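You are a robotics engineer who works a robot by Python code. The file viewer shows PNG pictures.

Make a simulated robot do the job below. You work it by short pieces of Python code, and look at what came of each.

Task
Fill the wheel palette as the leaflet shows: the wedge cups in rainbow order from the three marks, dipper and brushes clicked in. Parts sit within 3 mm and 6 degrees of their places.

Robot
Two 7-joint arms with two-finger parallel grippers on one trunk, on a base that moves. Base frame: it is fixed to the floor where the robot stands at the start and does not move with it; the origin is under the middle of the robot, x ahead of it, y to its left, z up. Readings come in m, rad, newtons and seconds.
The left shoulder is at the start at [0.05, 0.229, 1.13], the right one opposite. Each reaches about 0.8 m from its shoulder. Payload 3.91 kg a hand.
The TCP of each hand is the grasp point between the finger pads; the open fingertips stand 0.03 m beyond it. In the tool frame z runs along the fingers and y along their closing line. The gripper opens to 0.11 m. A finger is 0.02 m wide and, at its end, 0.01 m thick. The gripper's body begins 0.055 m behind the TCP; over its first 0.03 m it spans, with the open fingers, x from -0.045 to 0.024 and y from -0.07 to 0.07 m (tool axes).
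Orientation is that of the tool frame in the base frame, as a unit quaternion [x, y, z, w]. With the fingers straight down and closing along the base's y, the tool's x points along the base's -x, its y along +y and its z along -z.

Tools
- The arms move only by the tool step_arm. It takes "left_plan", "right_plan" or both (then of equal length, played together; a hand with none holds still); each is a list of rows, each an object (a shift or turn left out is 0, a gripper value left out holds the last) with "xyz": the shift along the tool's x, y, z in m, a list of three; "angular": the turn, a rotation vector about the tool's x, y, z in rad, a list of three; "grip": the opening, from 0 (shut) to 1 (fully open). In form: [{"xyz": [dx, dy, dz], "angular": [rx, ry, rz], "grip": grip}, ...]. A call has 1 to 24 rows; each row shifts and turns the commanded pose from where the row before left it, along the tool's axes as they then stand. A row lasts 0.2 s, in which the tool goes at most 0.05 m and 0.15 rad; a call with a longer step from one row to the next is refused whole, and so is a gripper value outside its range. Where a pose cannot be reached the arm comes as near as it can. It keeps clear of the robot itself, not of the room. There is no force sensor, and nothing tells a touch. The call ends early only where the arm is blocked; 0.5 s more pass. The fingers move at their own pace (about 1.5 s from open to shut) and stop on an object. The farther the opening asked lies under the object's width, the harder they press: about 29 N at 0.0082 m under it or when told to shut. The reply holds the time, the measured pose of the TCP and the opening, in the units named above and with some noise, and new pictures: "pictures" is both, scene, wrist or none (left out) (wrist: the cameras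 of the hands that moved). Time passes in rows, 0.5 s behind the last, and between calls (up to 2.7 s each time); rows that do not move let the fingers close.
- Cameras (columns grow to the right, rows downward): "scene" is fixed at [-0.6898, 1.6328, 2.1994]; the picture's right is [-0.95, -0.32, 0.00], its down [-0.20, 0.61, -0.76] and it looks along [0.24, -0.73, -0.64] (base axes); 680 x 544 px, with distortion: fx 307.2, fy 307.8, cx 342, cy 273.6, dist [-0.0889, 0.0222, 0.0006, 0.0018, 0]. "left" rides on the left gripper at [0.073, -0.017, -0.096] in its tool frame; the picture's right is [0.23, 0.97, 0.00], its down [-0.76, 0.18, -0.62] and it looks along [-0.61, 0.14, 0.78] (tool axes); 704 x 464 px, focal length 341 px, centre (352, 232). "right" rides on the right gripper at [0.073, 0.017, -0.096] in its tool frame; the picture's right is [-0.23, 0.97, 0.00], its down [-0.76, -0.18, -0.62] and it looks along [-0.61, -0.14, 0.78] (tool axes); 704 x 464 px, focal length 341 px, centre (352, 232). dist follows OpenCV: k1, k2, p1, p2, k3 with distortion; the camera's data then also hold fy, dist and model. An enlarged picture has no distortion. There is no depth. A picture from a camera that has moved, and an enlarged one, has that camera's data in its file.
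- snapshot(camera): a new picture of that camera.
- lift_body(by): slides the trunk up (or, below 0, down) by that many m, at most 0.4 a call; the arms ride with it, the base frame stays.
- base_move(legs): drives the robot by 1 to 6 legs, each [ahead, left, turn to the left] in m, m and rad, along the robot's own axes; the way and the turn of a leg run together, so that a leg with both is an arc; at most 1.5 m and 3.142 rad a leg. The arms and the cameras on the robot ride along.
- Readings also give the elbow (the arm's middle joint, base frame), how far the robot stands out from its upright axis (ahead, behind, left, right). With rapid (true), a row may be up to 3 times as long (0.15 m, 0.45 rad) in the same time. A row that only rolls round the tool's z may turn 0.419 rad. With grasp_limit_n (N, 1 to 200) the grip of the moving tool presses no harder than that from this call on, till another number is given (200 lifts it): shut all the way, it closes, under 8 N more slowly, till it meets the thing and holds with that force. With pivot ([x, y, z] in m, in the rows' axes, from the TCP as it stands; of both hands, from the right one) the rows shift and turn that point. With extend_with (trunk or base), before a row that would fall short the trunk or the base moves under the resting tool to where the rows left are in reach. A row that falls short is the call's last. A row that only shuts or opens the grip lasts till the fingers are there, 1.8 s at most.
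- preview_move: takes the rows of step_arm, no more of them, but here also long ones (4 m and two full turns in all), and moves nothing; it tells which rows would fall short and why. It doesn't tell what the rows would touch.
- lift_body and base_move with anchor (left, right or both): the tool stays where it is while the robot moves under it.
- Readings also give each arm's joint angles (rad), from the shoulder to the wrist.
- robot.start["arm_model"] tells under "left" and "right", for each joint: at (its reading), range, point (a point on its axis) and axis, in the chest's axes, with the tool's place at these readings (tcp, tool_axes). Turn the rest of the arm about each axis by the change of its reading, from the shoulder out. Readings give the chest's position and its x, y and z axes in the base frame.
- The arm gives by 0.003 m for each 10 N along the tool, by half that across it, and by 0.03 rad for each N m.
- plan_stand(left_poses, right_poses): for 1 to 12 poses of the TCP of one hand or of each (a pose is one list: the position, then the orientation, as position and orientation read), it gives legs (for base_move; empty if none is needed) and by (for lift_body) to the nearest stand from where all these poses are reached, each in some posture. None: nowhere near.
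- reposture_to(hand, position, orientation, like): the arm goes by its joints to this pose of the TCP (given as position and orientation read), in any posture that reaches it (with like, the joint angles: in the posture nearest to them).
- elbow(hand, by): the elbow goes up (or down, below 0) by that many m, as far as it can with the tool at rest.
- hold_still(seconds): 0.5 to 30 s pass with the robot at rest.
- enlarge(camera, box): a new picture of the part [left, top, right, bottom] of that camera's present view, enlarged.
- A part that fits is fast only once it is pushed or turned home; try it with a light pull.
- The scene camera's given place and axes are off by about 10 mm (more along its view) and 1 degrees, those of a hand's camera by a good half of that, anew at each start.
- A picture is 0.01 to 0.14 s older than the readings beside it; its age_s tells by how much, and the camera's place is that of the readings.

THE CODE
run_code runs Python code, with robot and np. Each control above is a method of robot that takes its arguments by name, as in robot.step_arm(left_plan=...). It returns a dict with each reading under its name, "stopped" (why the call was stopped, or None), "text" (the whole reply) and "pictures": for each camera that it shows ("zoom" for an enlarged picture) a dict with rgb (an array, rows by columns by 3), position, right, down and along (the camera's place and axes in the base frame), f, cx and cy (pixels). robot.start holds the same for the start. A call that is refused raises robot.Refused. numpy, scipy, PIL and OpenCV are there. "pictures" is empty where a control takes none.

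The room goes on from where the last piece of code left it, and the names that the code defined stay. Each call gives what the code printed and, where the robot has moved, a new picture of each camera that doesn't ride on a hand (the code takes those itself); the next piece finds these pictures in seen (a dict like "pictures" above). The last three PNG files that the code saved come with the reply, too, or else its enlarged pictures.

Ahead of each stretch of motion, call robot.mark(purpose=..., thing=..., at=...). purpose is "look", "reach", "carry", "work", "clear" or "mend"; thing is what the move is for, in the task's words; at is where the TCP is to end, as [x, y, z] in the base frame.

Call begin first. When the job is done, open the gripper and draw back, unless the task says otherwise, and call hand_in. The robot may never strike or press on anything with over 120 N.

Request:
begin()

```text
The code runs in /workdir/runs/start0.
time_s: 0.0
left_position: [0.3778, 0.4029, 1.0905]
left_orientation: [0.001, 1.0, 0.0, 0.0]
left_grip_width: 0.1101
left_joint angles: [-0.194, 2.033, 0.363, 1.843, 2.046, -1.58, 0.405]
left_elbow: [0.0956, 0.5018, 1.2674]
right_position: [0.4854, 0.0142, 1.072]
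right_orientation: [-0.001, 1.0, 0.0, 0.0]
right_grip_width: 0.1101
right_joint angles: [1.815, 0.129, -1.492, 1.267, -1.37, 1.744, -1.977]
right_elbow: [0.3478, -0.2495, 1.2037]
trunk travel left (down, up): [-0.35, 0.153]
robot x, y, heading: [0.0037, 0.0014, -0.0]
stands out: [0.53, 0.295, 0.574, 0.311]
chest position: [0.0001, -0.0003, 1.1295]
chest axes: [[1.0, 0.0, 0.0], [0.0, 1.0, 0.0], [0.0, 0.0, 1.0]]
at 0 s; pictures: scene
```

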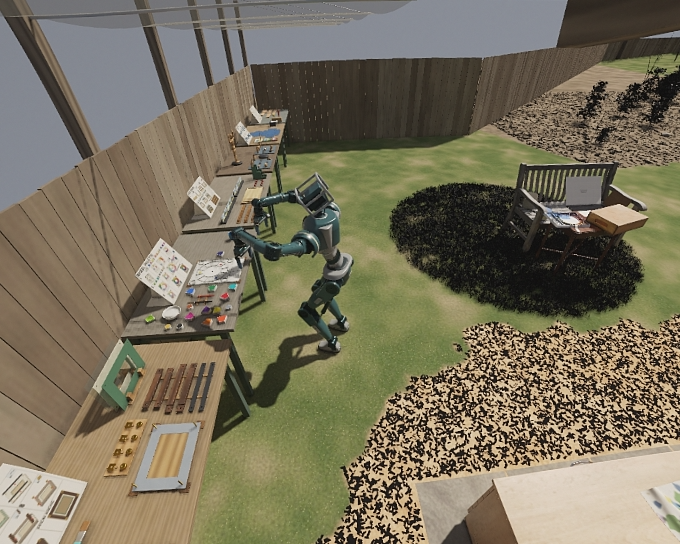

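```python
from PIL import Image
import json
def save(p,name):
    Image.fromarray(np.asarray(p['rgb']).astype(np.uint8)).save(name)
z=robot.enlarge(camera='scene',box=[120,225,260,337])
print(z['text'])
save(z['pictures']['zoom'],'z0.png')
l=robot.snapshot(camera='left'); r=robot.snapshot(camera='right')
print(l['text'])
save(l['pictures']['left'],'l0.png'); save(r['pictures']['right'],'r0.png')
for p in (z['pictures']['zoom'],l['pictures']['left'],r['pictures']['right']):
    print({k:v for k,v in p.items() if k!='rgb'}, p['rgb'].shape)
print(robot.start.keys())
print(robot.start['arm_model'])
```

```text
4.49 times; it has an f, cx and cy of its own
taken
{'position': array([-0.6898,  1.6328,  2.1994]), 'right': array([-0.9486, -0.3165,  0.    ]), 'down': array([-0.2039,  0.611 , -0.7649]), 'along': array([ 0.2421, -0.7256, -0.6441]), 'f': 1380.4, 'cx': 1051.1, 'cy': 237.9, 'age_s': 0.088} (545, 680, 3)
{'position': array([0.3061, 0.3858, 1.1842]), 'right': array([-2.284e-01,  9.736e-01, -4.000e-04]), 'down': array([0.7613, 0.1789, 0.6232]), 'along': array([ 0.6068,  0.142 , -0.782 ]), 'f': 341.4, 'cx': 352.0, 'cy': 232.0, 'age_s': 0.087} (464, 704, 3)
{'position': array([0.4141, 0.0322, 1.1681]), 'right': array([0.228 , 0.9737, 0.0013]), 'down': array([ 0.761 , -0.179 ,  0.6235]), 'along': array([ 0.6073, -0.1412, -0.7819]), 'f': 341.4, 'cx': 352.0, 'cy': 232.0, 'age_s': 0.097} (464, 704, 3)
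dict_keys(['stopped', 'text', 'time_s', 'left_position', 'left_orientation', 'left_grip_width', 'left_joint angles', 'left_elbow', 'right_position', 'right_orientation', 'right_grip_width', 'right_joint angles', 'right_elbow', 'trunk travel left (down, up)', 'robot x, y, heading', 'stands out', 'chest position', 'chest axes', 'pictures', 'arm_model'])
{'left': {'at': [-0.19356, 2.03296, 0.36285, 1.84307, 2.04518, -1.58005, 0.40474], 'range': [[-1.15192, 2.96706], [-0.40143, 2.56563], [-2.56563, 2.56563], [0.03491, 2.51327], [-2.86234, 2.86234], [-2.00713, 2.00713], [-3.00197, 3.00197]], 'point': [[0.05, 0.1646, 0.0], [0.05, 0.229, 0.0], [0.058, 0.3122, 0.0407], [0.0962, 0.5033, 0.1383], [0.1913, 0.482, 0.1483], [0.3789, 0.4018, 0.1502], [0.3789, 0.4018, 0.0952]], 'axis': [[0.0, -1.0, 0.0], [0.9813, 0.0, -0.1924], [-0.0858, -0.8951, -0.4375], [0.1874, 0.4168, -0.8895], [-0.9195, 0.3931, -0.0095], [-0.3931, -0.9195, -0.0001], [-0.0003, 0.0, 1.0]], 'slides': [False, False, False, False, False, False, False], 'tcp': [0.379, 0.4018, -0.0398], 'tool_axes': [[-1.0, -0.0007, -0.0003], [-0.0007, 1.0, 0.0], [0.0003, 0.0, -1.0]]}, 'right': {'at': [1.81462, 0.12985, -1.49261, 1.26693, -1.36991, 1.74446, -1.97693], 'range': [[-1.15192, 2.96706], [-0.40143, 2.56563], [-2.56563, 2.56563], [0.03491, 2.51327], [-2.86234, 2.86234], [-2.00713, 2.00713], [-3.00197, 3.00197]], 'point': [[0.05, -0.1646, 0.0], [0.05, -0.229, 0.0], [0.1395, -0.241, 0.0223], [0.3504, -0.2493, 0.0764], [0.4055, -0.1709, 0.097], [0.485, 0.0136, 0.1324], [0.485, 0.0137, 0.0774]], 'axis': [[0.0, -1.0, 0.0], [0.2415, 0.0, -0.9704], [0.9622, -0.1294, 0.2394], [-0.2505, -0.0774, 0.965], [0.3894, 0.9045, 0.1737], [-0.9185, 0.3954, 0.0], [0.0004, 0.0009, -1.0]], 'slides': [False, False, False, False, False, False, False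], 'tcp': [0.485, 0.0138, -0.0576], 'tool_axes': [[-1.0, 0.0004, -0.0004], [0.0004, 1.0, 0.0009], [0.0004, 0.0009, -1.0]]}}
at 0 s; pictures: z0.png, l0.png, r0.png
```

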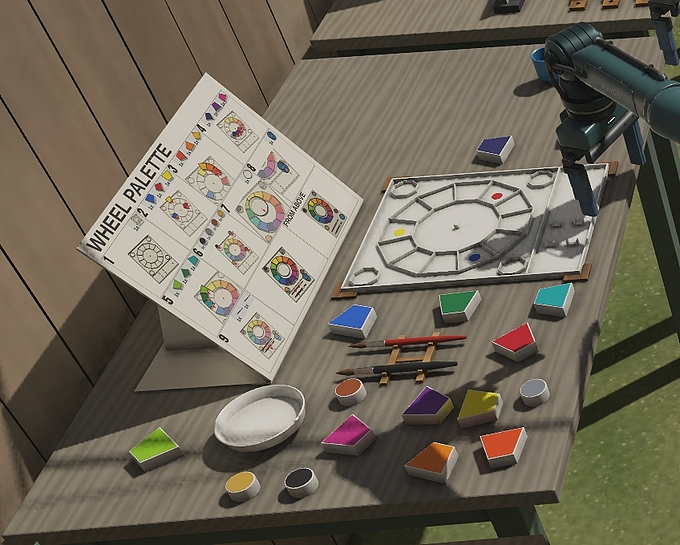

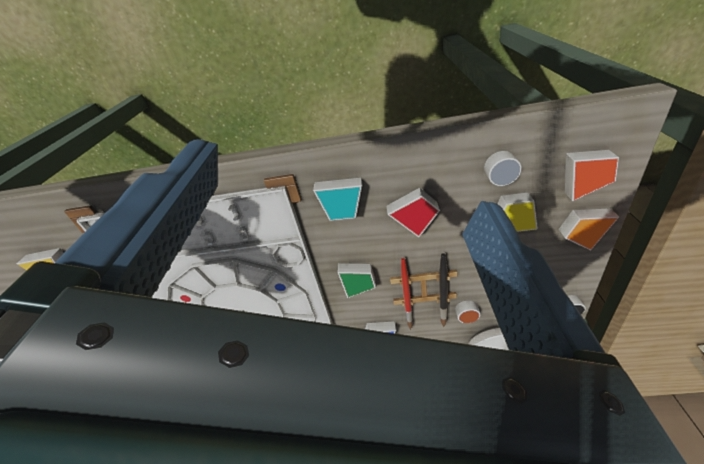

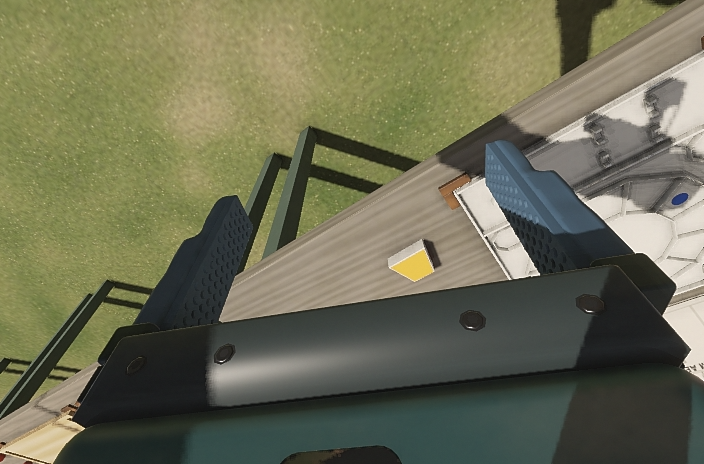

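```python
z=robot.enlarge(camera='scene',box=[132,236,200,308])
print(z['text'], z['pictures']['zoom']['rgb'].shape)
save(z['pictures']['zoom'],'z1.png')
zl=z['pictures']['zoom']
z=robot.enlarge(camera='scene',box=[180,245,260,300])
print(z['text'], z['pictures']['zoom']['rgb'].shape)
save(z['pictures']['zoom'],'z2.png')
z=robot.enlarge(camera='scene',box=[135,280,250,340])
print(z['text'], z['pictures']['zoom']['rgb'].shape)
save(z['pictures']['zoom'],'z3.png')
```

```text
7.26 times; it has an f, cx and cy of its own (545, 680, 3)
8.09 times; it has an f, cx and cy of its own (545, 680, 3)
5.48 times; it has an f, cx and cy of its own (545, 680, 3)
at 0 s; pictures: z1.png, z2.png, z3.png
```

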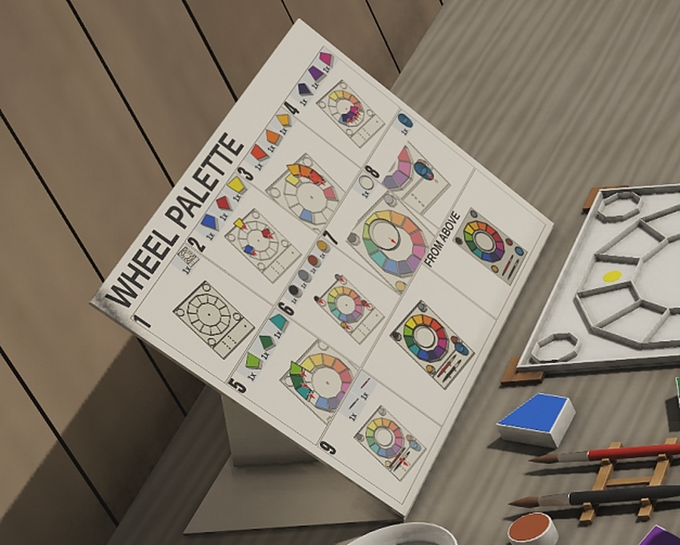

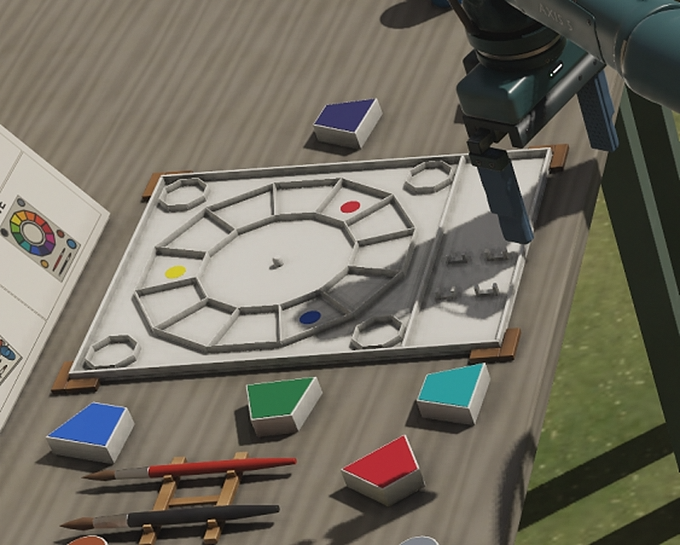

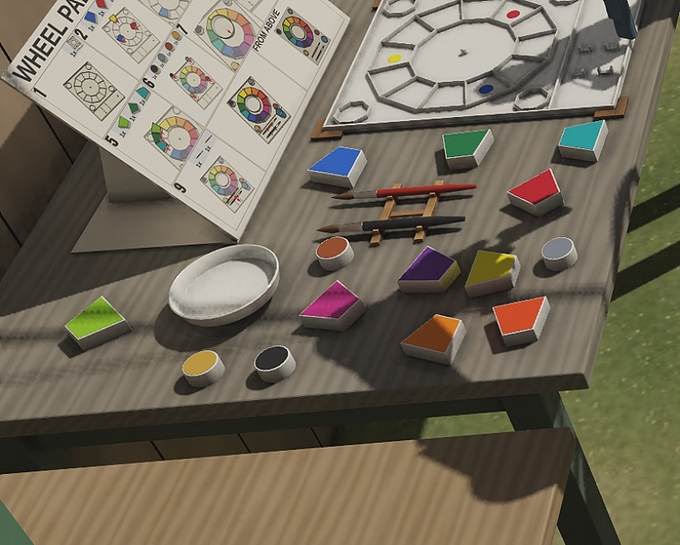

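```python
import cv2
def zoom(cam,box,n=1):
    ps=[robot.enlarge(camera=cam,box=box)['pictures']['zoom'] for i in range(n)]
    p=dict(ps[0]); p['rgb']=np.mean([q['rgb'].astype(float) for q in ps],0).round().astype(np.uint8)
    return p
zl=zoom('scene',[132,236,200,308],4)
src=np.float32([[90,302],[299,19],[555,226],[405,519]])
dst=np.float32([[0,0],[1600,0],[1600,1200],[0,1200]])
H=cv2.getPerspectiveTransform(src,dst)
im=cv2.warpPerspective(zl['rgb'],H,(1600,1200),flags=cv2.INTER_CUBIC)
Image.fromarray(im).save('leaf.png')
```

```text
at 0 s; pictures: leaf.png
```

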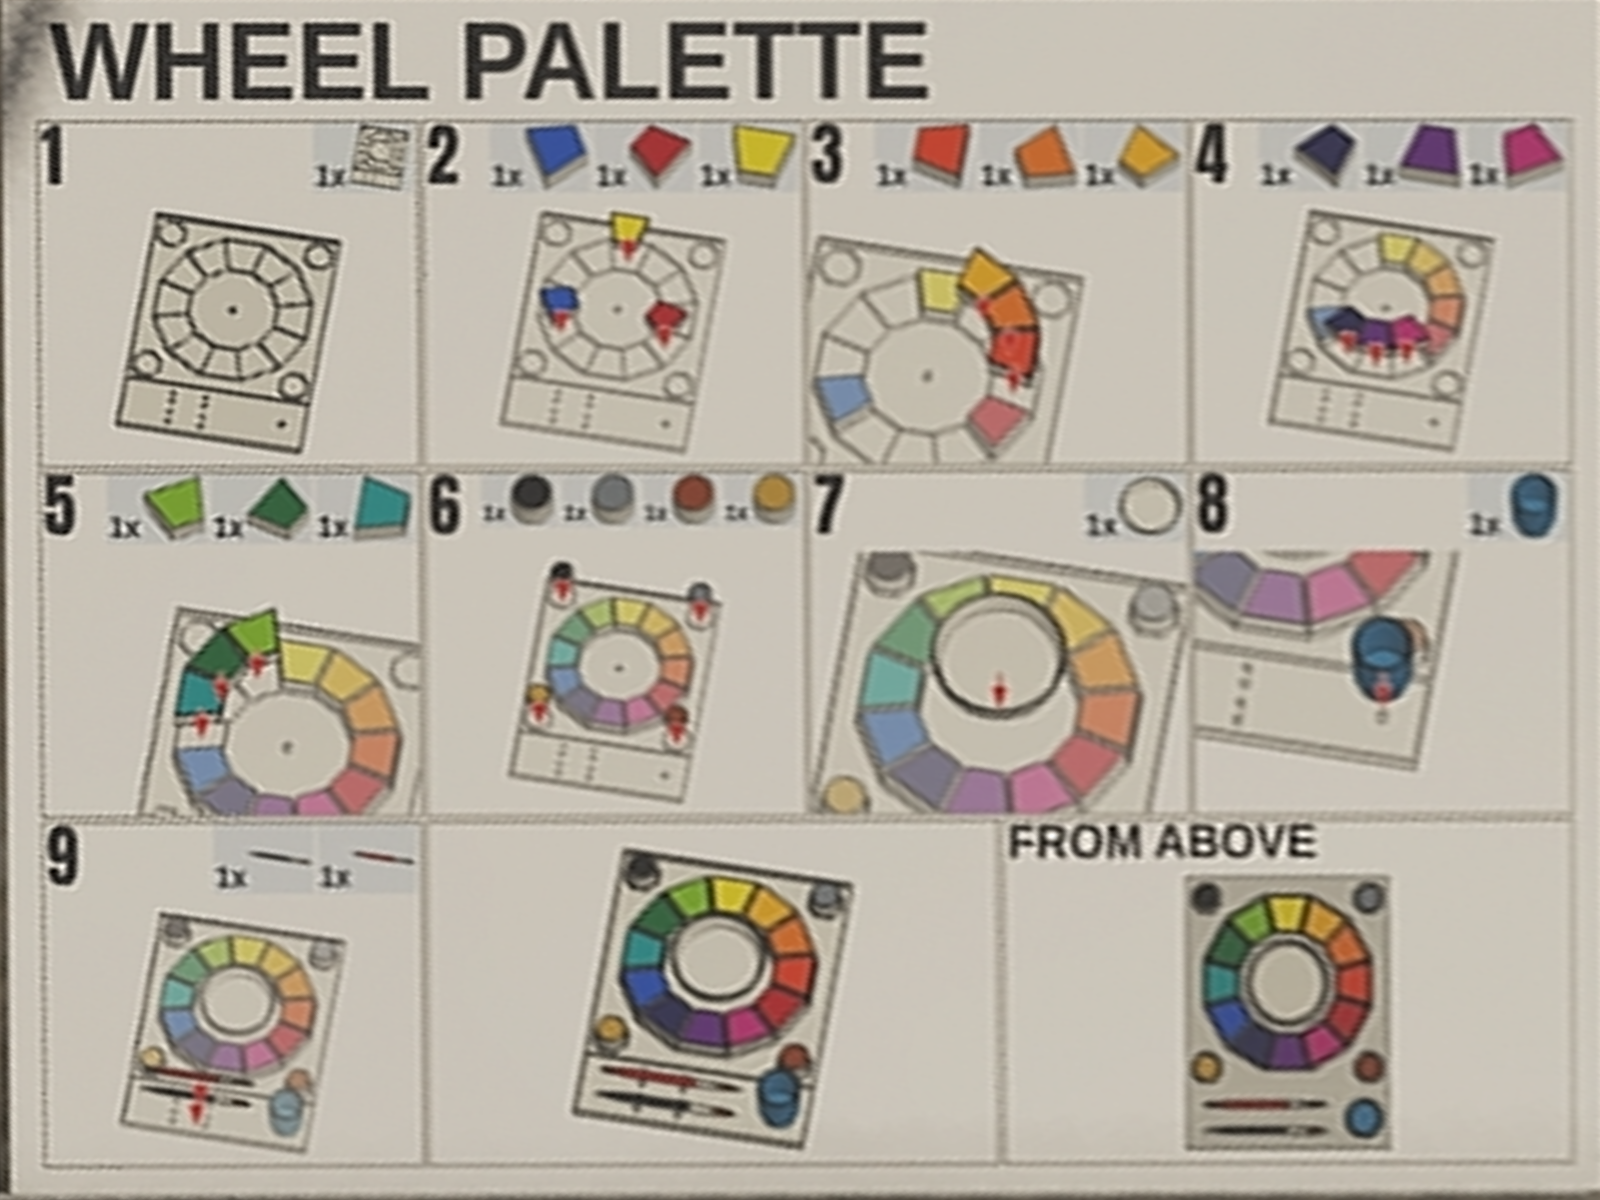

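```python
Z={}
Z['l_a']=zoom('left',[160,150,400,340],2); save(Z['l_a'],'a.png')
Z['r_a']=zoom('right',[370,40,704,300],2); save(Z['r_a'],'b.png')
Z['s_d']=zoom('scene',[205,215,265,275],2); save(Z['s_d'],'c.png')
for k,p in Z.items(): print(k,{k:v for k,v in p.items() if k!='rgb'}, p['rgb'].shape)
```

```text
l_a {'position': array([0.3061, 0.3858, 1.1842]), 'right': array([-2.284e-01,  9.736e-01, -4.000e-04]), 'down': array([0.7613, 0.1789, 0.6232]), 'along': array([ 0.6068,  0.142 , -0.782 ]), 'f': 833.7, 'cx': 527.8, 'cy': 200.3, 'age_s': 0.087} (464, 704, 3)
r_a {'position': array([0.4141, 0.0322, 1.1681]), 'right': array([0.228 , 0.9737, 0.0013]), 'down': array([ 0.761 , -0.179 ,  0.6235]), 'along': array([ 0.6073, -0.1412, -0.7819]), 'f': 609.2, 'cx': 75.8, 'cy': 342.6, 'age_s': 0.097} (464, 704, 3)
s_d {'position': array([-0.6898,  1.6328,  2.1994]), 'right': array([-0.9486, -0.3165,  0.    ]), 'down': array([-0.2039,  0.611 , -0.7649]), 'along': array([ 0.2421, -0.7256, -0.6441]), 'f': 2733.3, 'cx': 1308.9, 'cy': 532.4, 'age_s': 0.088} (545, 680, 3)
at 0 s; pictures: a.png, b.png, c.png
```

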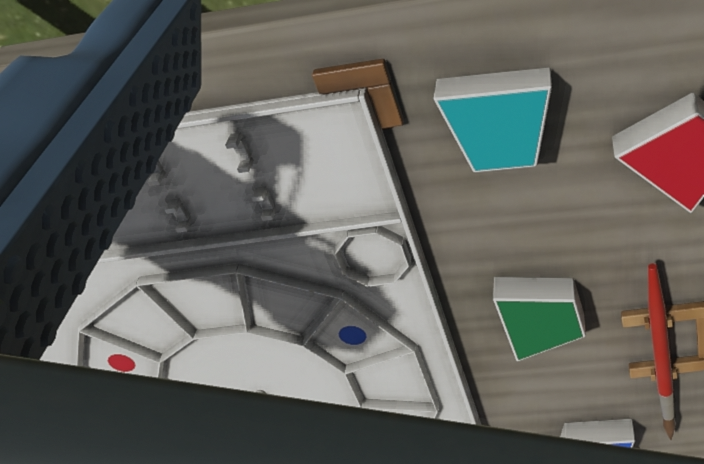

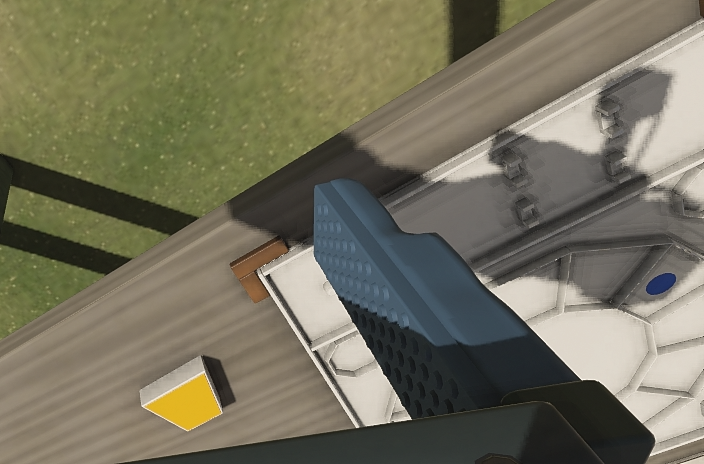

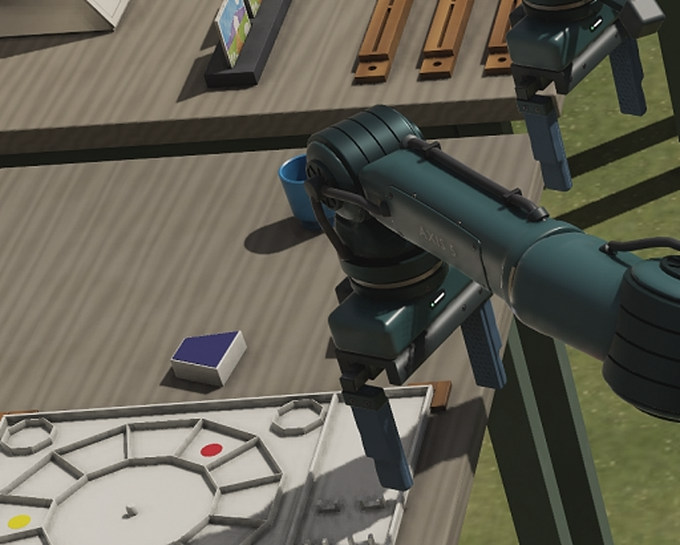

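```python
from scipy.spatial.transform import Rotation as Rot
from scipy.optimize import least_squares
np.set_printoptions(precision=4,suppress=True,linewidth=150)
def camR(p):
    R=np.array([p['right'],p['down'],p['along']],float)  # rows: world->cam
    U,_,Vt=np.linalg.svd(R); return U@Vt
def ray(p,u,v):
    d=camR(p).T@np.array([(u-p['cx'])/p['f'],(v-p['cy'])/p['f'],1.]); return np.array(p['position'],float),d/np.linalg.norm(d)
def proj(p,X):
    X=np.atleast_2d(X); c=(X-p['position'])@camR(p).T
    return np.c_[p['f']*c[:,0]/c[:,2]+p['cx'],p['f']*c[:,1]/c[:,2]+p['cy']]
def onz(p,u,v,z):
    o,d=ray(p,u,v); return o+d*(z-o[2])/d[2]
def tri(obs):
    A=np.zeros((3,3));b=np.zeros(3);rs=[]
    for p,u,v in obs:
        o,d=ray(p,u,v);M=np.eye(3)-np.outer(d,d);A+=M;b+=M@o;rs.append((o,M))
    X=np.linalg.solve(A,b); return X,[round(float(np.linalg.norm(M@(X-o))),4) for o,M in rs]
Z['s_p']=zoom('scene',[180,245,260,300],2)
Z['s_q']=zoom('scene',[135,280,250,340],2)
print('blue',tri([(Z['l_a'],352.5,335),(Z['r_a'],661,284)]))
print('blue',tri([(Z['l_a'],352.5,335),(Z['r_a'],661,284),(Z['s_p'],310,317)]))
print('red',tri([(Z['l_a'],121,362),(Z['s_p'],349.5,206.5)]))
print('corner',tri([(Z['l_a'],364,89),(Z['s_p'],500,342)]))
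print('corner',tri([(Z['r_a'],257,270),(Z['s_p'],550,148)]))
```

```text
blue (array([0.725 , 0.3679, 0.8191]), [0.0014, 0.0014])
blue (array([0.7103, 0.3677, 0.8082]), [0.0165, 0.0195, 0.036])
red (array([0.7371, 0.24  , 0.8251]), [0.0251, 0.0251])
corner (array([0.5278, 0.3491, 0.7946]), [0.0224, 0.0224])
corner (array([0.6354, 0.0985, 0.8018]), [0.0241, 0.0241])
at 0 s; pictures: 019_zoom.png, 020_zoom.png, 021_zoom.png
```

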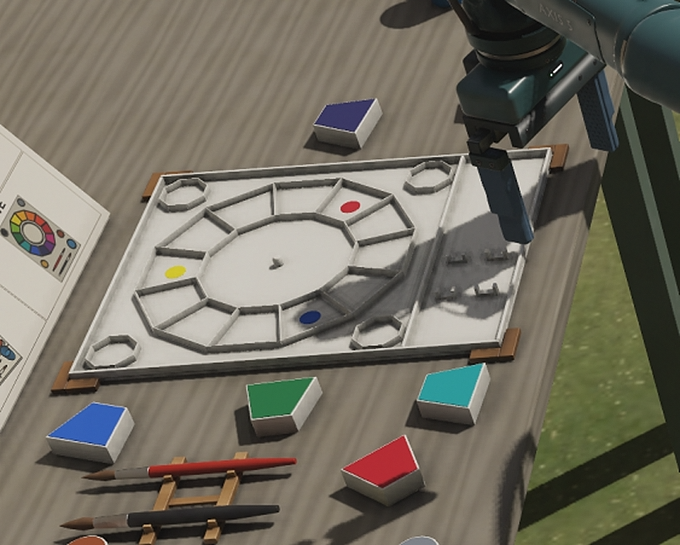

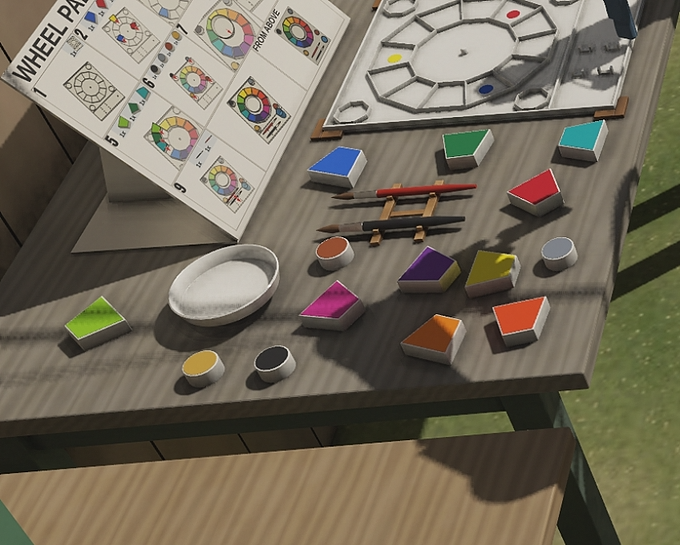

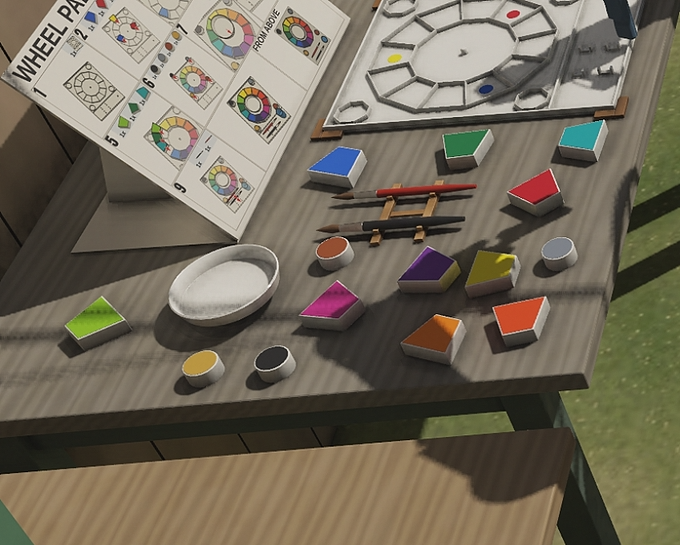

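```python
Z['l_b']=zoom('left',[370,130,640,350],2); save(Z['l_b'],'a.png')
Z['l_c']=zoom('left',[0,180,160,300],2); save(Z['l_c'],'b.png')
Z['s_e']=zoom('scene',[185,285,245,335],2); save(Z['s_e'],'c.png')
```

```text
at 0 s; pictures: a.png, b.png, c.png
```

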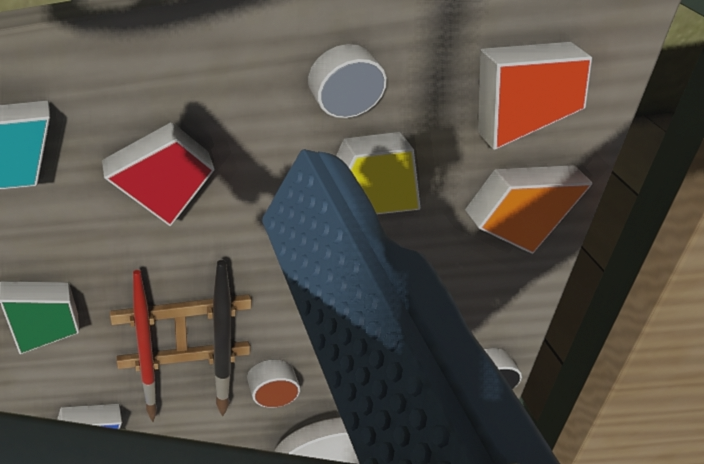

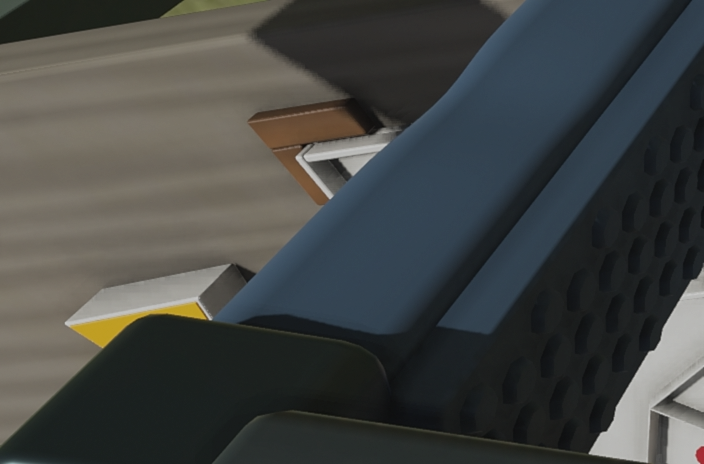

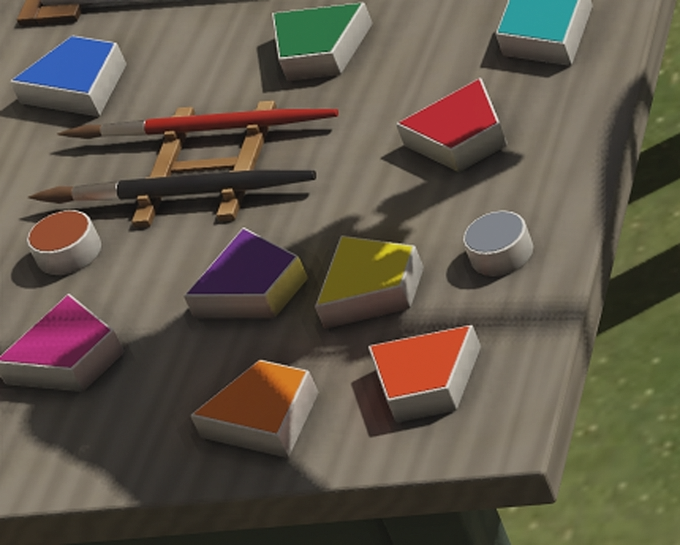

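```python
obs=[] # (pointname, zclass, picture key, u, v)
def add(n,zc,*lst):
    for k,u,v in lst: obs.append((n,zc,k,u,v))
add('rA','w',('l_b',104,178),('s_e',481,79));add('rB','w',('l_b',169,224),('s_e',398,124));add('rC','w',('l_b',212,171),('s_e',455,147));add('rD','w',('l_b',177,139),('s_e',499,122))
add('roA','w',('l_b',496,64),('s_e',472,325));add('roB','w',('l_b',495,148),('s_e',369,346));add('roC','w',('l_b',587,109),('s_e',391,396));add('roD','w',('l_b',591,55),('s_e',449,387))
add('oA','w',('l_b',531,252),('s_e',192,414));add('oB','w',('l_b',478,229),('s_e',261,360));add('oC','w',('l_b',511,188),('s_e',307,365));add('oD','w',('l_b',591,183),('s_e',290,428))
add('grey','p',('l_b',353,89),('s_e',495,229));add('sienna','p',('l_b',276,393),('s_e',60,230))
add('gA','w',('l_a',517,360),('s_p',247,384));add('gB','w',('l_a',496,301),('s_p',318,377));add('gC','w',('l_a',574,301),('s_p',290,414));add('gD','w',('l_a',584,335),('s_p',250,417))
add('tA','w',('l_a',434,98),('s_p',487,363));add('tB','w',('l_a',550,87),('s_p',468,403));add('tC','w',('l_a',536,165),('s_p',417,396));add('tD','w',('l_a',474,172),('s_p',428,374))
add('yoA','w',('r_a',141,405),('l_c',65,324));add('yoB','w',('r_a',207,371),('l_c',196,303))
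add('mb','f',('l_a',352.5,335),('r_a',661,284),('s_p',310,317));add('mr','f',('l_a',121,362),('s_p',349.5,206.5))
add('c1','r',('l_a',364,89),('s_p',500,342)); add('c2','r',('r_a',257,270),('l_c',296,157),('s_p',550,148))
names=sorted(set(o[0] for o in obs)); zc={o[0]:o[1] for o in obs}; cls=['w','p','f','r']
def adj(p,d):
    q=dict(p); R=camR(p); R2=Rot.from_rotvec(d[3:]).as_matrix()@R
    q['position']=np.array(p['position'])+R.T@d[:3]; q['right'],q['down'],q['along']=R2; return q
ci={'s':0,'l':1,'r':2}
def unpack(x):
    D=x[:18].reshape(3,6); zz=dict(zip(cls,x[18:22])); P={n:np.r_[x[22+2*i:24+2*i],zz[zc[n]]] for i,n in enumerate(names)}; return D,zz,P
def res(x):
    D,zz,P=unpack(x); r=[]
    for n,_,k,u,v in obs: r+=list((proj(adj(Z[k],D[ci[k[0]]]),P[n])[0]-[u,v])/1.2)
    r+=list(D[0]/[.01,.01,.02,.017,.017,.017])+list(D[1]/[.004,.004,.006,.008,.008,.008])+list(D[2]/[.004,.004,.006,.008,.008,.008])
    return np.array(r)
x0=np.r_[np.zeros(18),.84,.84,.82,.83,np.concatenate([onz(Z[[o for o in obs if o[0]==n][0][2]],*[o for o in obs if o[0]==n][0][3:],.83)[:2] for n in names])]
s=least_squares(res,x0,x_scale=0.01); D,zz,P=unpack(s.x); print(D,zz,np.sqrt(np.mean(s.fun**2)))
cov=np.linalg.inv(s.jac.T@s.jac); print(np.sqrt(np.diag(cov))[:24])
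for n in names: print(n,P[n])
for g in ['r','ro','o','g','t']:
    q=[P[g+c] for c in 'ABCD']; print(g,[round(float(np.linalg.norm(q[i]-q[(i+1)%4])),4) for i in range(4)])
Ds=D[0].copy()
def ortho(p,z,x0,x1,y0,y1,res=0.0005):
    xs=np.arange(x1,x0,-res); ys=np.arange(y1,y0,-res)
    XX,YY=np.meshgrid(xs,ys,indexing='ij'); uv=proj(p,np.c_[XX.ravel(),YY.ravel(),np.full(XX.size,z)]).astype(np.float32)
    return cv2.remap(np.ascontiguousarray(p['rgb']),uv[:,0].reshape(XX.shape),uv[:,1].reshape(XX.shape),cv2.INTER_CUBIC)
def grid(im,x0,x1,y0,y1,res=0.0005,st=0.05):
    im=im.copy()
    for x in np.arange(np.ceil(x0/st)*st,x1,st):
        r=int(round((x1-x)/res)); cv2.line(im,(0,r),(12,r),(255,255,0),1); cv2.putText(im,'%.2f'%x,(14,r+4),0,.4,(255,255,0))
        for y in np.arange(np.ceil(y0/st)*st,y1,st): cv2.drawMarker(im,(int(round((y1-y)/res)),r),(255,255,0),0,5,1)
    for y in np.arange(np.ceil(y0/st)*st,y1,st):
        c=int(round((y1-y)/res)); cv2.putText(im,'%.2f'%y,(c-14,12),0,.4,(255,255,0))
    return im
Z['s_all']=zoom('scene',[130,225,260,340],3)
b=(0.45,1.2,-0.25,1.0)
Image.fromarray(grid(ortho(adj(Z['s_all'],Ds),zz['w'],*b,res=0.0008),*b,res=0.0008)).save('a.png')
```

```text
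[[-0.0063 -0.0077 -0.0065 -0.0026  0.0128 -0.0246]
 [ 0.0013 -0.0019  0.0022  0.0061 -0.0015  0.0005]
 [-0.0008  0.0007 -0.0012 -0.0045 -0.0042  0.0032]] {'w': np.float64(0.8388851625575022), 'p': np.float64(0.8394361410792607), 'f': np.float64(0.8209984010480563), 'r': np.float64(0.8280791661502344)} 0.9652421011856617
[0.0082 0.0077 0.0171 0.003  0.0037 0.0042 0.0033 0.0031 0.0043 0.004  0.0036 0.0038 0.0035 0.0033 0.0046 0.0067 0.0066 0.0048 0.0052 0.0053 0.0054
 0.0052 0.0044 0.0032]
c1 [0.5336 0.3581 0.8281]
c2 [0.6459 0.1015 0.8281]
gA [0.7011 0.4737 0.8389]
gB [0.6509 0.4494 0.8389]
gC [0.6426 0.4946 0.8389]
gD [0.6706 0.5084 0.8389]
grey [0.4503 0.5991 0.8394]
mb [0.7219 0.3697 0.821 ]
mr [0.783  0.2248 0.821 ]
oA [0.5315 0.7704 0.8389]
oB [0.5209 0.7248 0.8389]
oC [0.4897 0.7232 0.8389]
oD [0.4726 0.7645 0.8389]
rA [0.5369 0.4877 0.8389]
rB [0.562  0.5373 0.8389]
rC [0.5166 0.5458 0.8389]
rD [0.502  0.5191 0.8389]
roA [0.4202 0.6661 0.8389]
roB [0.4667 0.6981 0.8389]
roC [0.4314 0.7284 0.8389]
roD [0.4045 0.7107 0.8389]
sienna [0.701  0.6741 0.8394]
tA [0.523  0.3924 0.8389]
tB [0.5052 0.4446 0.8389]
tC [0.5516 0.449  0.8389]
tD [0.5624 0.4194 0.8389]
yoA [0.7373 0.0091 0.8389]
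yoB [0.7146 0.0588 0.8389]
r [0.0556, 0.0461, 0.0304, 0.047]
ro [0.0565, 0.0465, 0.0322, 0.0473]
o [0.0468, 0.0313, 0.0447, 0.0592]
g [0.0557, 0.046, 0.0312, 0.0462]
t [0.0552, 0.0465, 0.0314, 0.0477]
at 0 s; pictures: a.png
```

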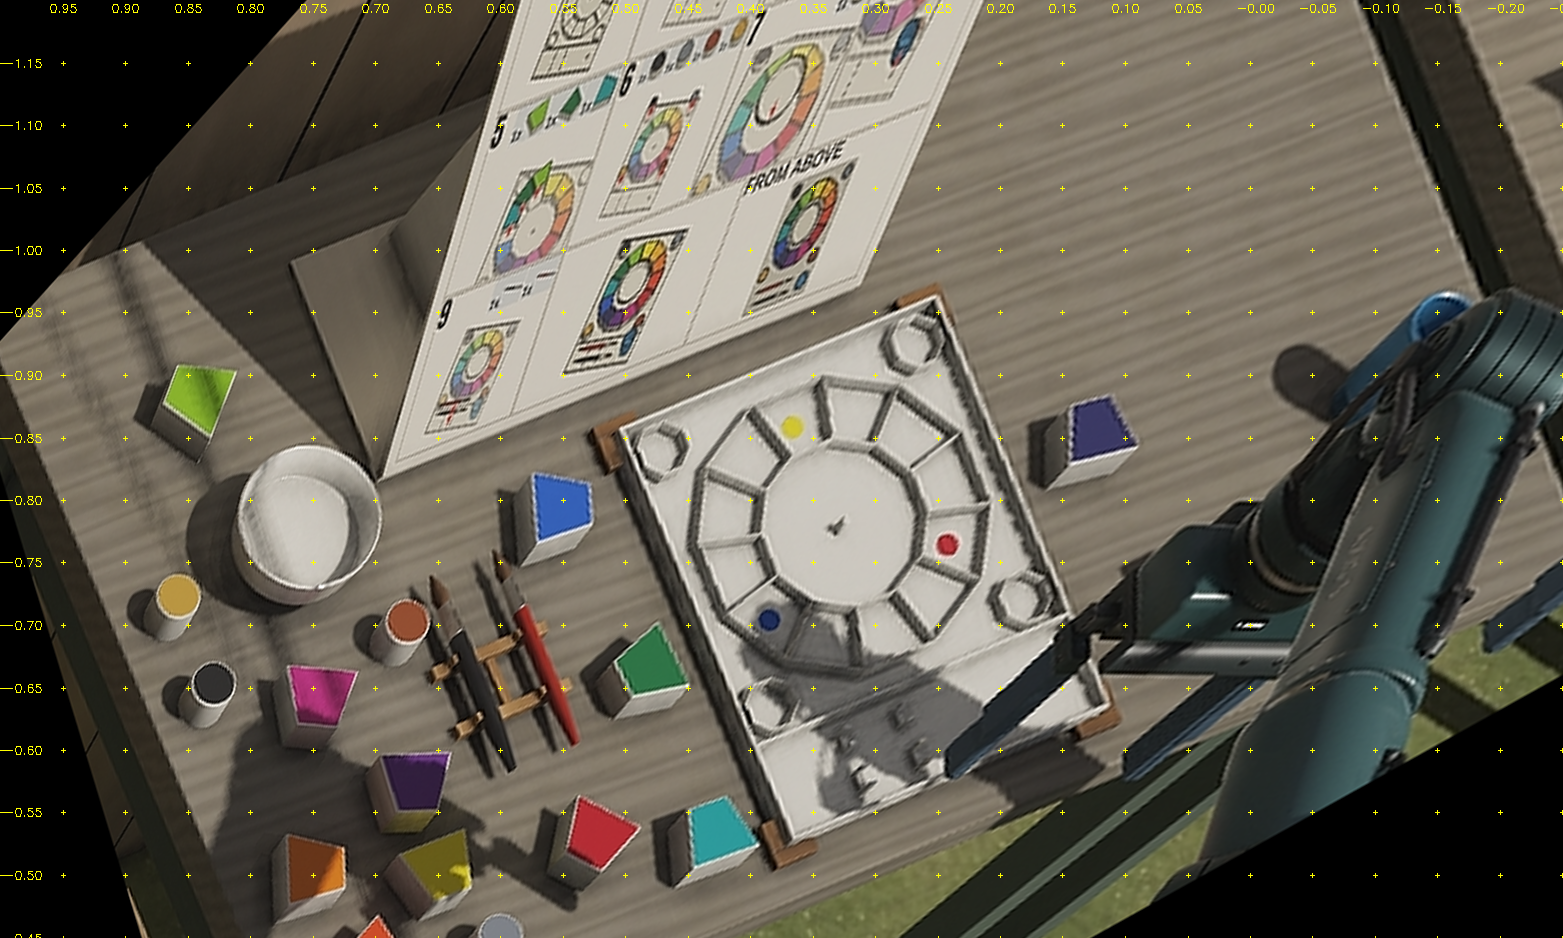

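```python
Z['s_rob']=zoom('scene',[200,160,400,380],1); save(Z['s_rob'],'b.png')
th=np.arctan2(0.6459-0.5336,0.3581-0.1015); print(np.degrees(th))
def orthoT(p,z,c,th,u0,u1,v0,v1,res=0.0005):
    us=np.arange(u1,u0,-res); vs=np.arange(v1,v0,-res)
    U,V=np.meshgrid(us,vs,indexing='ij'); XX=c[0]+U*np.cos(th)-V*np.sin(th); YY=c[1]+U*np.sin(th)+V*np.cos(th)
    uv=proj(p,np.c_[XX.ravel(),YY.ravel(),np.full(XX.size,z)]).astype(np.float32)
    return cv2.remap(np.ascontiguousarray(p['rgb']),uv[:,0].reshape(XX.shape),uv[:,1].reshape(XX.shape),cv2.INTER_CUBIC)
C0=onz(adj(Z['s_p'],Ds),274,266,0.821); print(C0)
Z['s_all2']=zoom('scene',[115,215,270,345],3)
b=(-0.35,0.45,-0.6,0.7)
Image.fromarray(grid(orthoT(adj(Z['s_all2'],Ds),zz['w'],C0,th,*b,res=0.0008),*b,res=0.0008)).save('a.png')
```

```text
23.636405444444566
[0.7964 0.3182 0.821 ]
at 0 s; pictures: b.png, a.png
```

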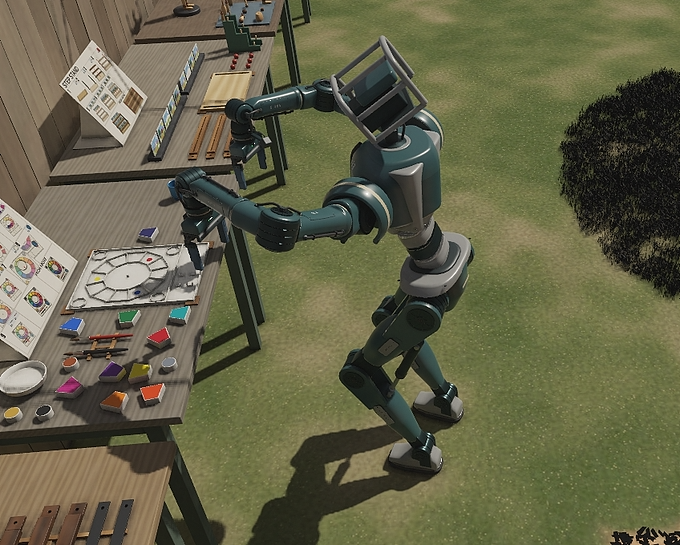

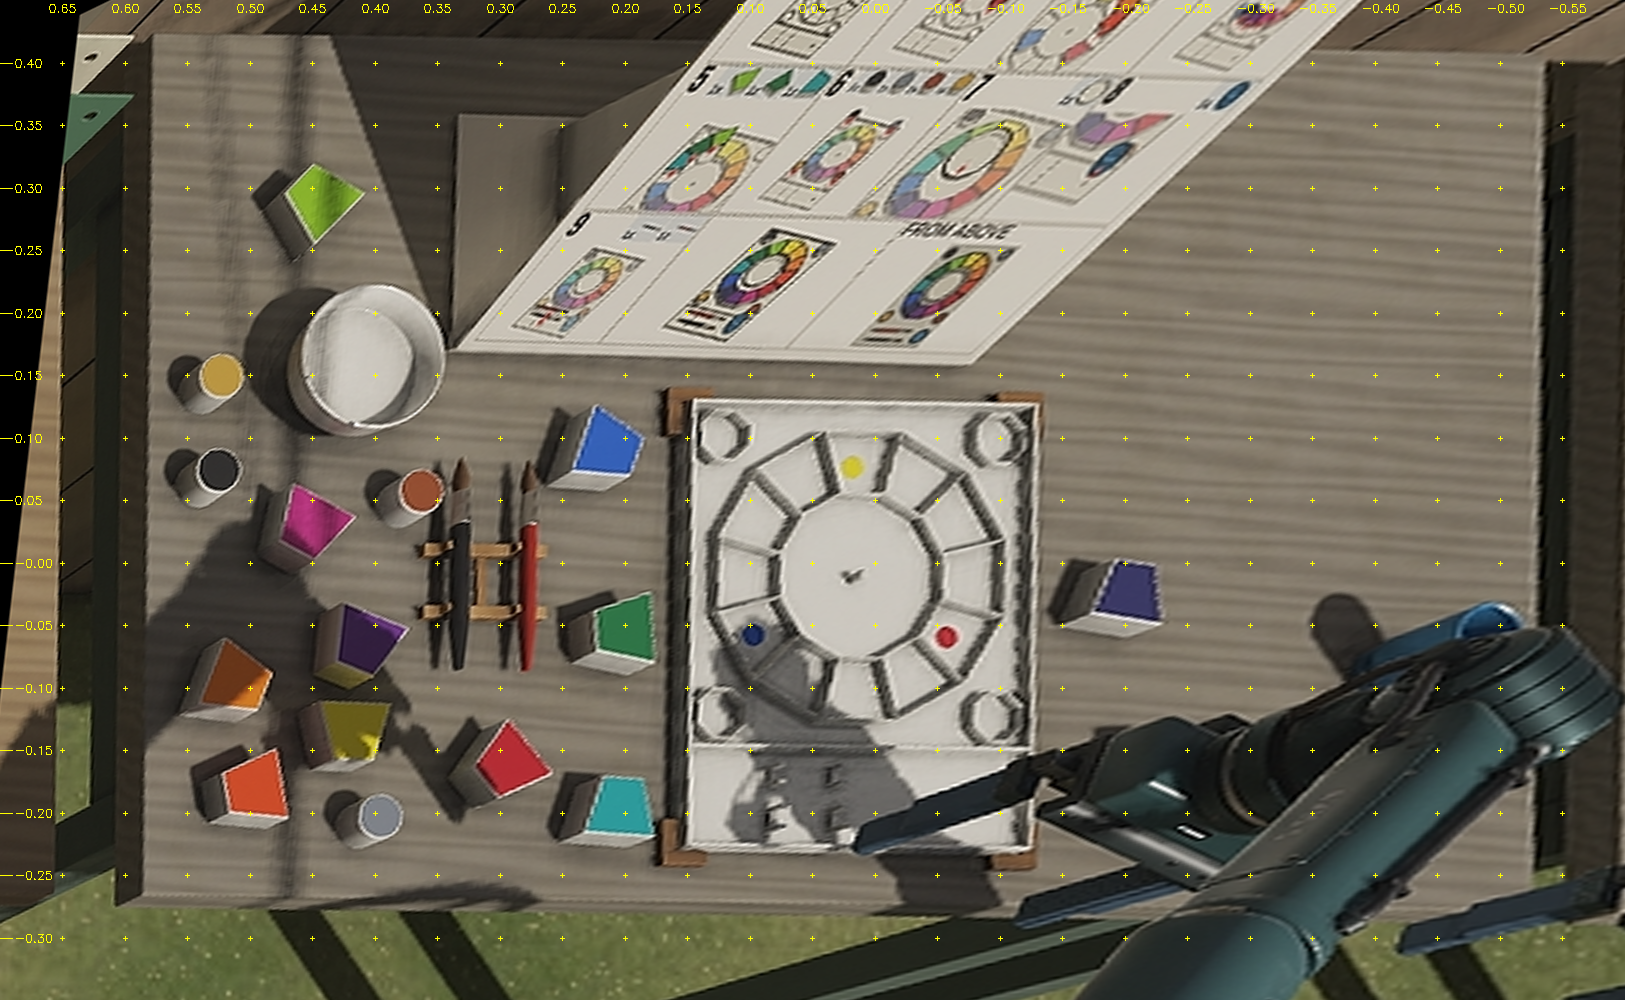

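```python
def ony(p,u,v,y):
    o,d=ray(p,u,v); return o+d*(y-o[1])/d[1]
pr=adj(Z['s_rob'],Ds)
for n,u,v,y in [('knee c',363,380,.17),('knee front',340,375,.13),('hip',422,318,.2),('pelvis front',400,272,0.05),('pelvis back',472,245,0.0),('ankle',425,450,.15),('waist',428,248,.05),('chest front',352,160,0.05)]:
    print(n,ony(pr,u,v,y))
print('foot',onz(pr,388,460,0.02),onz(pr,442,462,0.02),onz(pr,413,408,0.02),onz(pr,463,413,0.02))
print('table legs',onz(pr,255,347,0),onz(pr,215,541,0))
def T2B(u,v): return np.array([C0[0]+u*np.cos(th)-v*np.sin(th),C0[1]+u*np.sin(th)+v*np.cos(th)])
def B2T(X): 
    d=np.array(X[:2])-C0[:2]; return np.array([d[0]*np.cos(th)+d[1]*np.sin(th),-d[0]*np.sin(th)+d[1]*np.cos(th)])
print(B2T([0,0]), B2T(onz(pr,255,347,0)),B2T(onz(pr,215,541,0)))
def Rdown(yaw): return Rot.from_euler('z',yaw)*Rot.from_quat([0,1,0,0])
def pose(xy,z,yaw): return [float(xy[0]),float(xy[1]),float(z)]+[float(a) for a in Rdown(yaw).as_quat()]
for name,lp in [('yg',[(0.29,0.44)]),('main',[(0.115,-0.115),(0.115,0.115),(0.15,0.523),(-0.175,0.495),(-0.19,0.05)])]:
    r=robot.plan_stand(left_poses=[pose(T2B(*q),0.86,th) for q in lp]); print(name,r['text'])
```

```text
knee c [0.1313 0.17   0.4211]
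knee front [0.2383 0.13   0.3705]
hip [-0.1026  0.2     0.7846]
pelvis front [0.0198 0.05   0.808 ]
pelvis back [-0.1919  0.      0.9177]
ankle [-0.0612  0.15    0.1009]
waist [-0.0746  0.05    0.9187]
chest front [0.1336 0.05   1.1766]
foot [0.0755 0.1734 0.02  ] [-0.1131  0.125   0.02  ] [ 0.0723 -0.0801  0.02  ] [-0.1188 -0.112   0.02  ]
table legs [ 0.8401 -0.2171  0.    ] [0.513  0.6308 0.    ]
[-0.8572  0.0277] [-0.1746 -0.5079] [-0.1343  0.3999]
yg legs: [[0.3, 0.375, 0.0], [0.0, 0.0, -1.047]]
by: -0.2
main legs: [[0.3, 0.3, 0.0], [0.0, 0.0, -0.524]]
by: -0.2
at 0 s; pictures: scene
```

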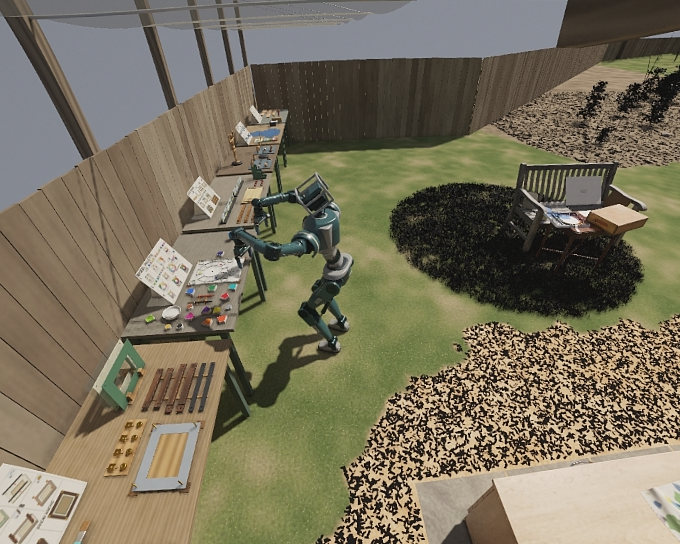

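```python
from scipy.ndimage import map_coordinates, gaussian_filter
AM=robot.start['arm_model']
def FK(h,q):
    m=AM[h]; T=np.eye(4); pts=[]
    for i in range(7):
        a=np.array(m['axis'][i]);a=a/np.linalg.norm(a);p=np.array(m['point'][i]);R=Rot.from_rotvec(a*(q[i]-m['at'][i])).as_matrix()
        pts.append(T[:3,:3]@p+T[:3,3])
        A=np.eye(4);A[:3,:3]=R;A[:3,3]=p-R@p;T=T@A
    return T[:3,:3]@m['tcp']+T[:3,3], T[:3,:3]@np.array(m['tool_axes']).T, np.array(pts)
for h in ['left','right']:
    p,R,pts=FK(h,AM[h]['at']); print(h,np.linalg.norm(pts[3]-pts[1]),np.linalg.norm(pts[5]-pts[3]),np.linalg.norm(p-pts[5]))
    q=np.array(AM[h]['at']); 
    for e in [0.035,0.3,0.6,1,2,2.51]:
        q[3]=e; pts=FK(h,q)[2]; print(e,round(float(np.linalg.norm(pts[5]-pts[1])),3),end='; ')
    print()
# colour blobs on the top view
b=(-0.35,0.45,-0.6,0.7); rs=0.0004
O=orthoT(adj(Z['s_all2'],Ds),zz['w'],C0,th,*b,res=rs)
hsv=cv2.cvtColor(O,cv2.COLOR_RGB2HSV)
seeds={'blue':(.095,.215),'red':(-.16,.29),'yellow':(-.135,.415),'ro':(-.175,.495),'orange':(-.09,.51),'bv':(-.025,-.205),'violet':(-.06,.405),'rv':(.035,.445),'yg':(.29,.44),'green':(-.05,.2),'teal':(-.19,.2)}
tiles=[]
for n,(u,v) in seeds.items():
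    r=int((b[1]-u)/rs);c=int((b[3]-v)/rs); t=cv2.resize(O[r-120:r+120,c-120:c+120],None,fx=1.25,fy=1.25); cv2.putText(t,n,(3,14),0,.5,(255,255,0)); tiles.append(t)
tiles.append(np.zeros_like(tiles[0]))
Image.fromarray(np.vstack([np.hstack(tiles[i*4:i*4+4]) for i in range(3)])).save('a.png')
```

```text
left 0.3106474207200182 0.3006046406827413 0.19000002631578766
0.035 0.611; 0.3 0.609; 0.6 0.595; 1 0.554; 2 0.363; 2.51 0.228; 
right 0.3106271237351948 0.30061531897093996 0.19000010526312874
0.035 0.611; 0.3 0.609; 0.6 0.595; 1 0.555; 2 0.363; 2.51 0.228;
at 0 s; pictures: a.png
```

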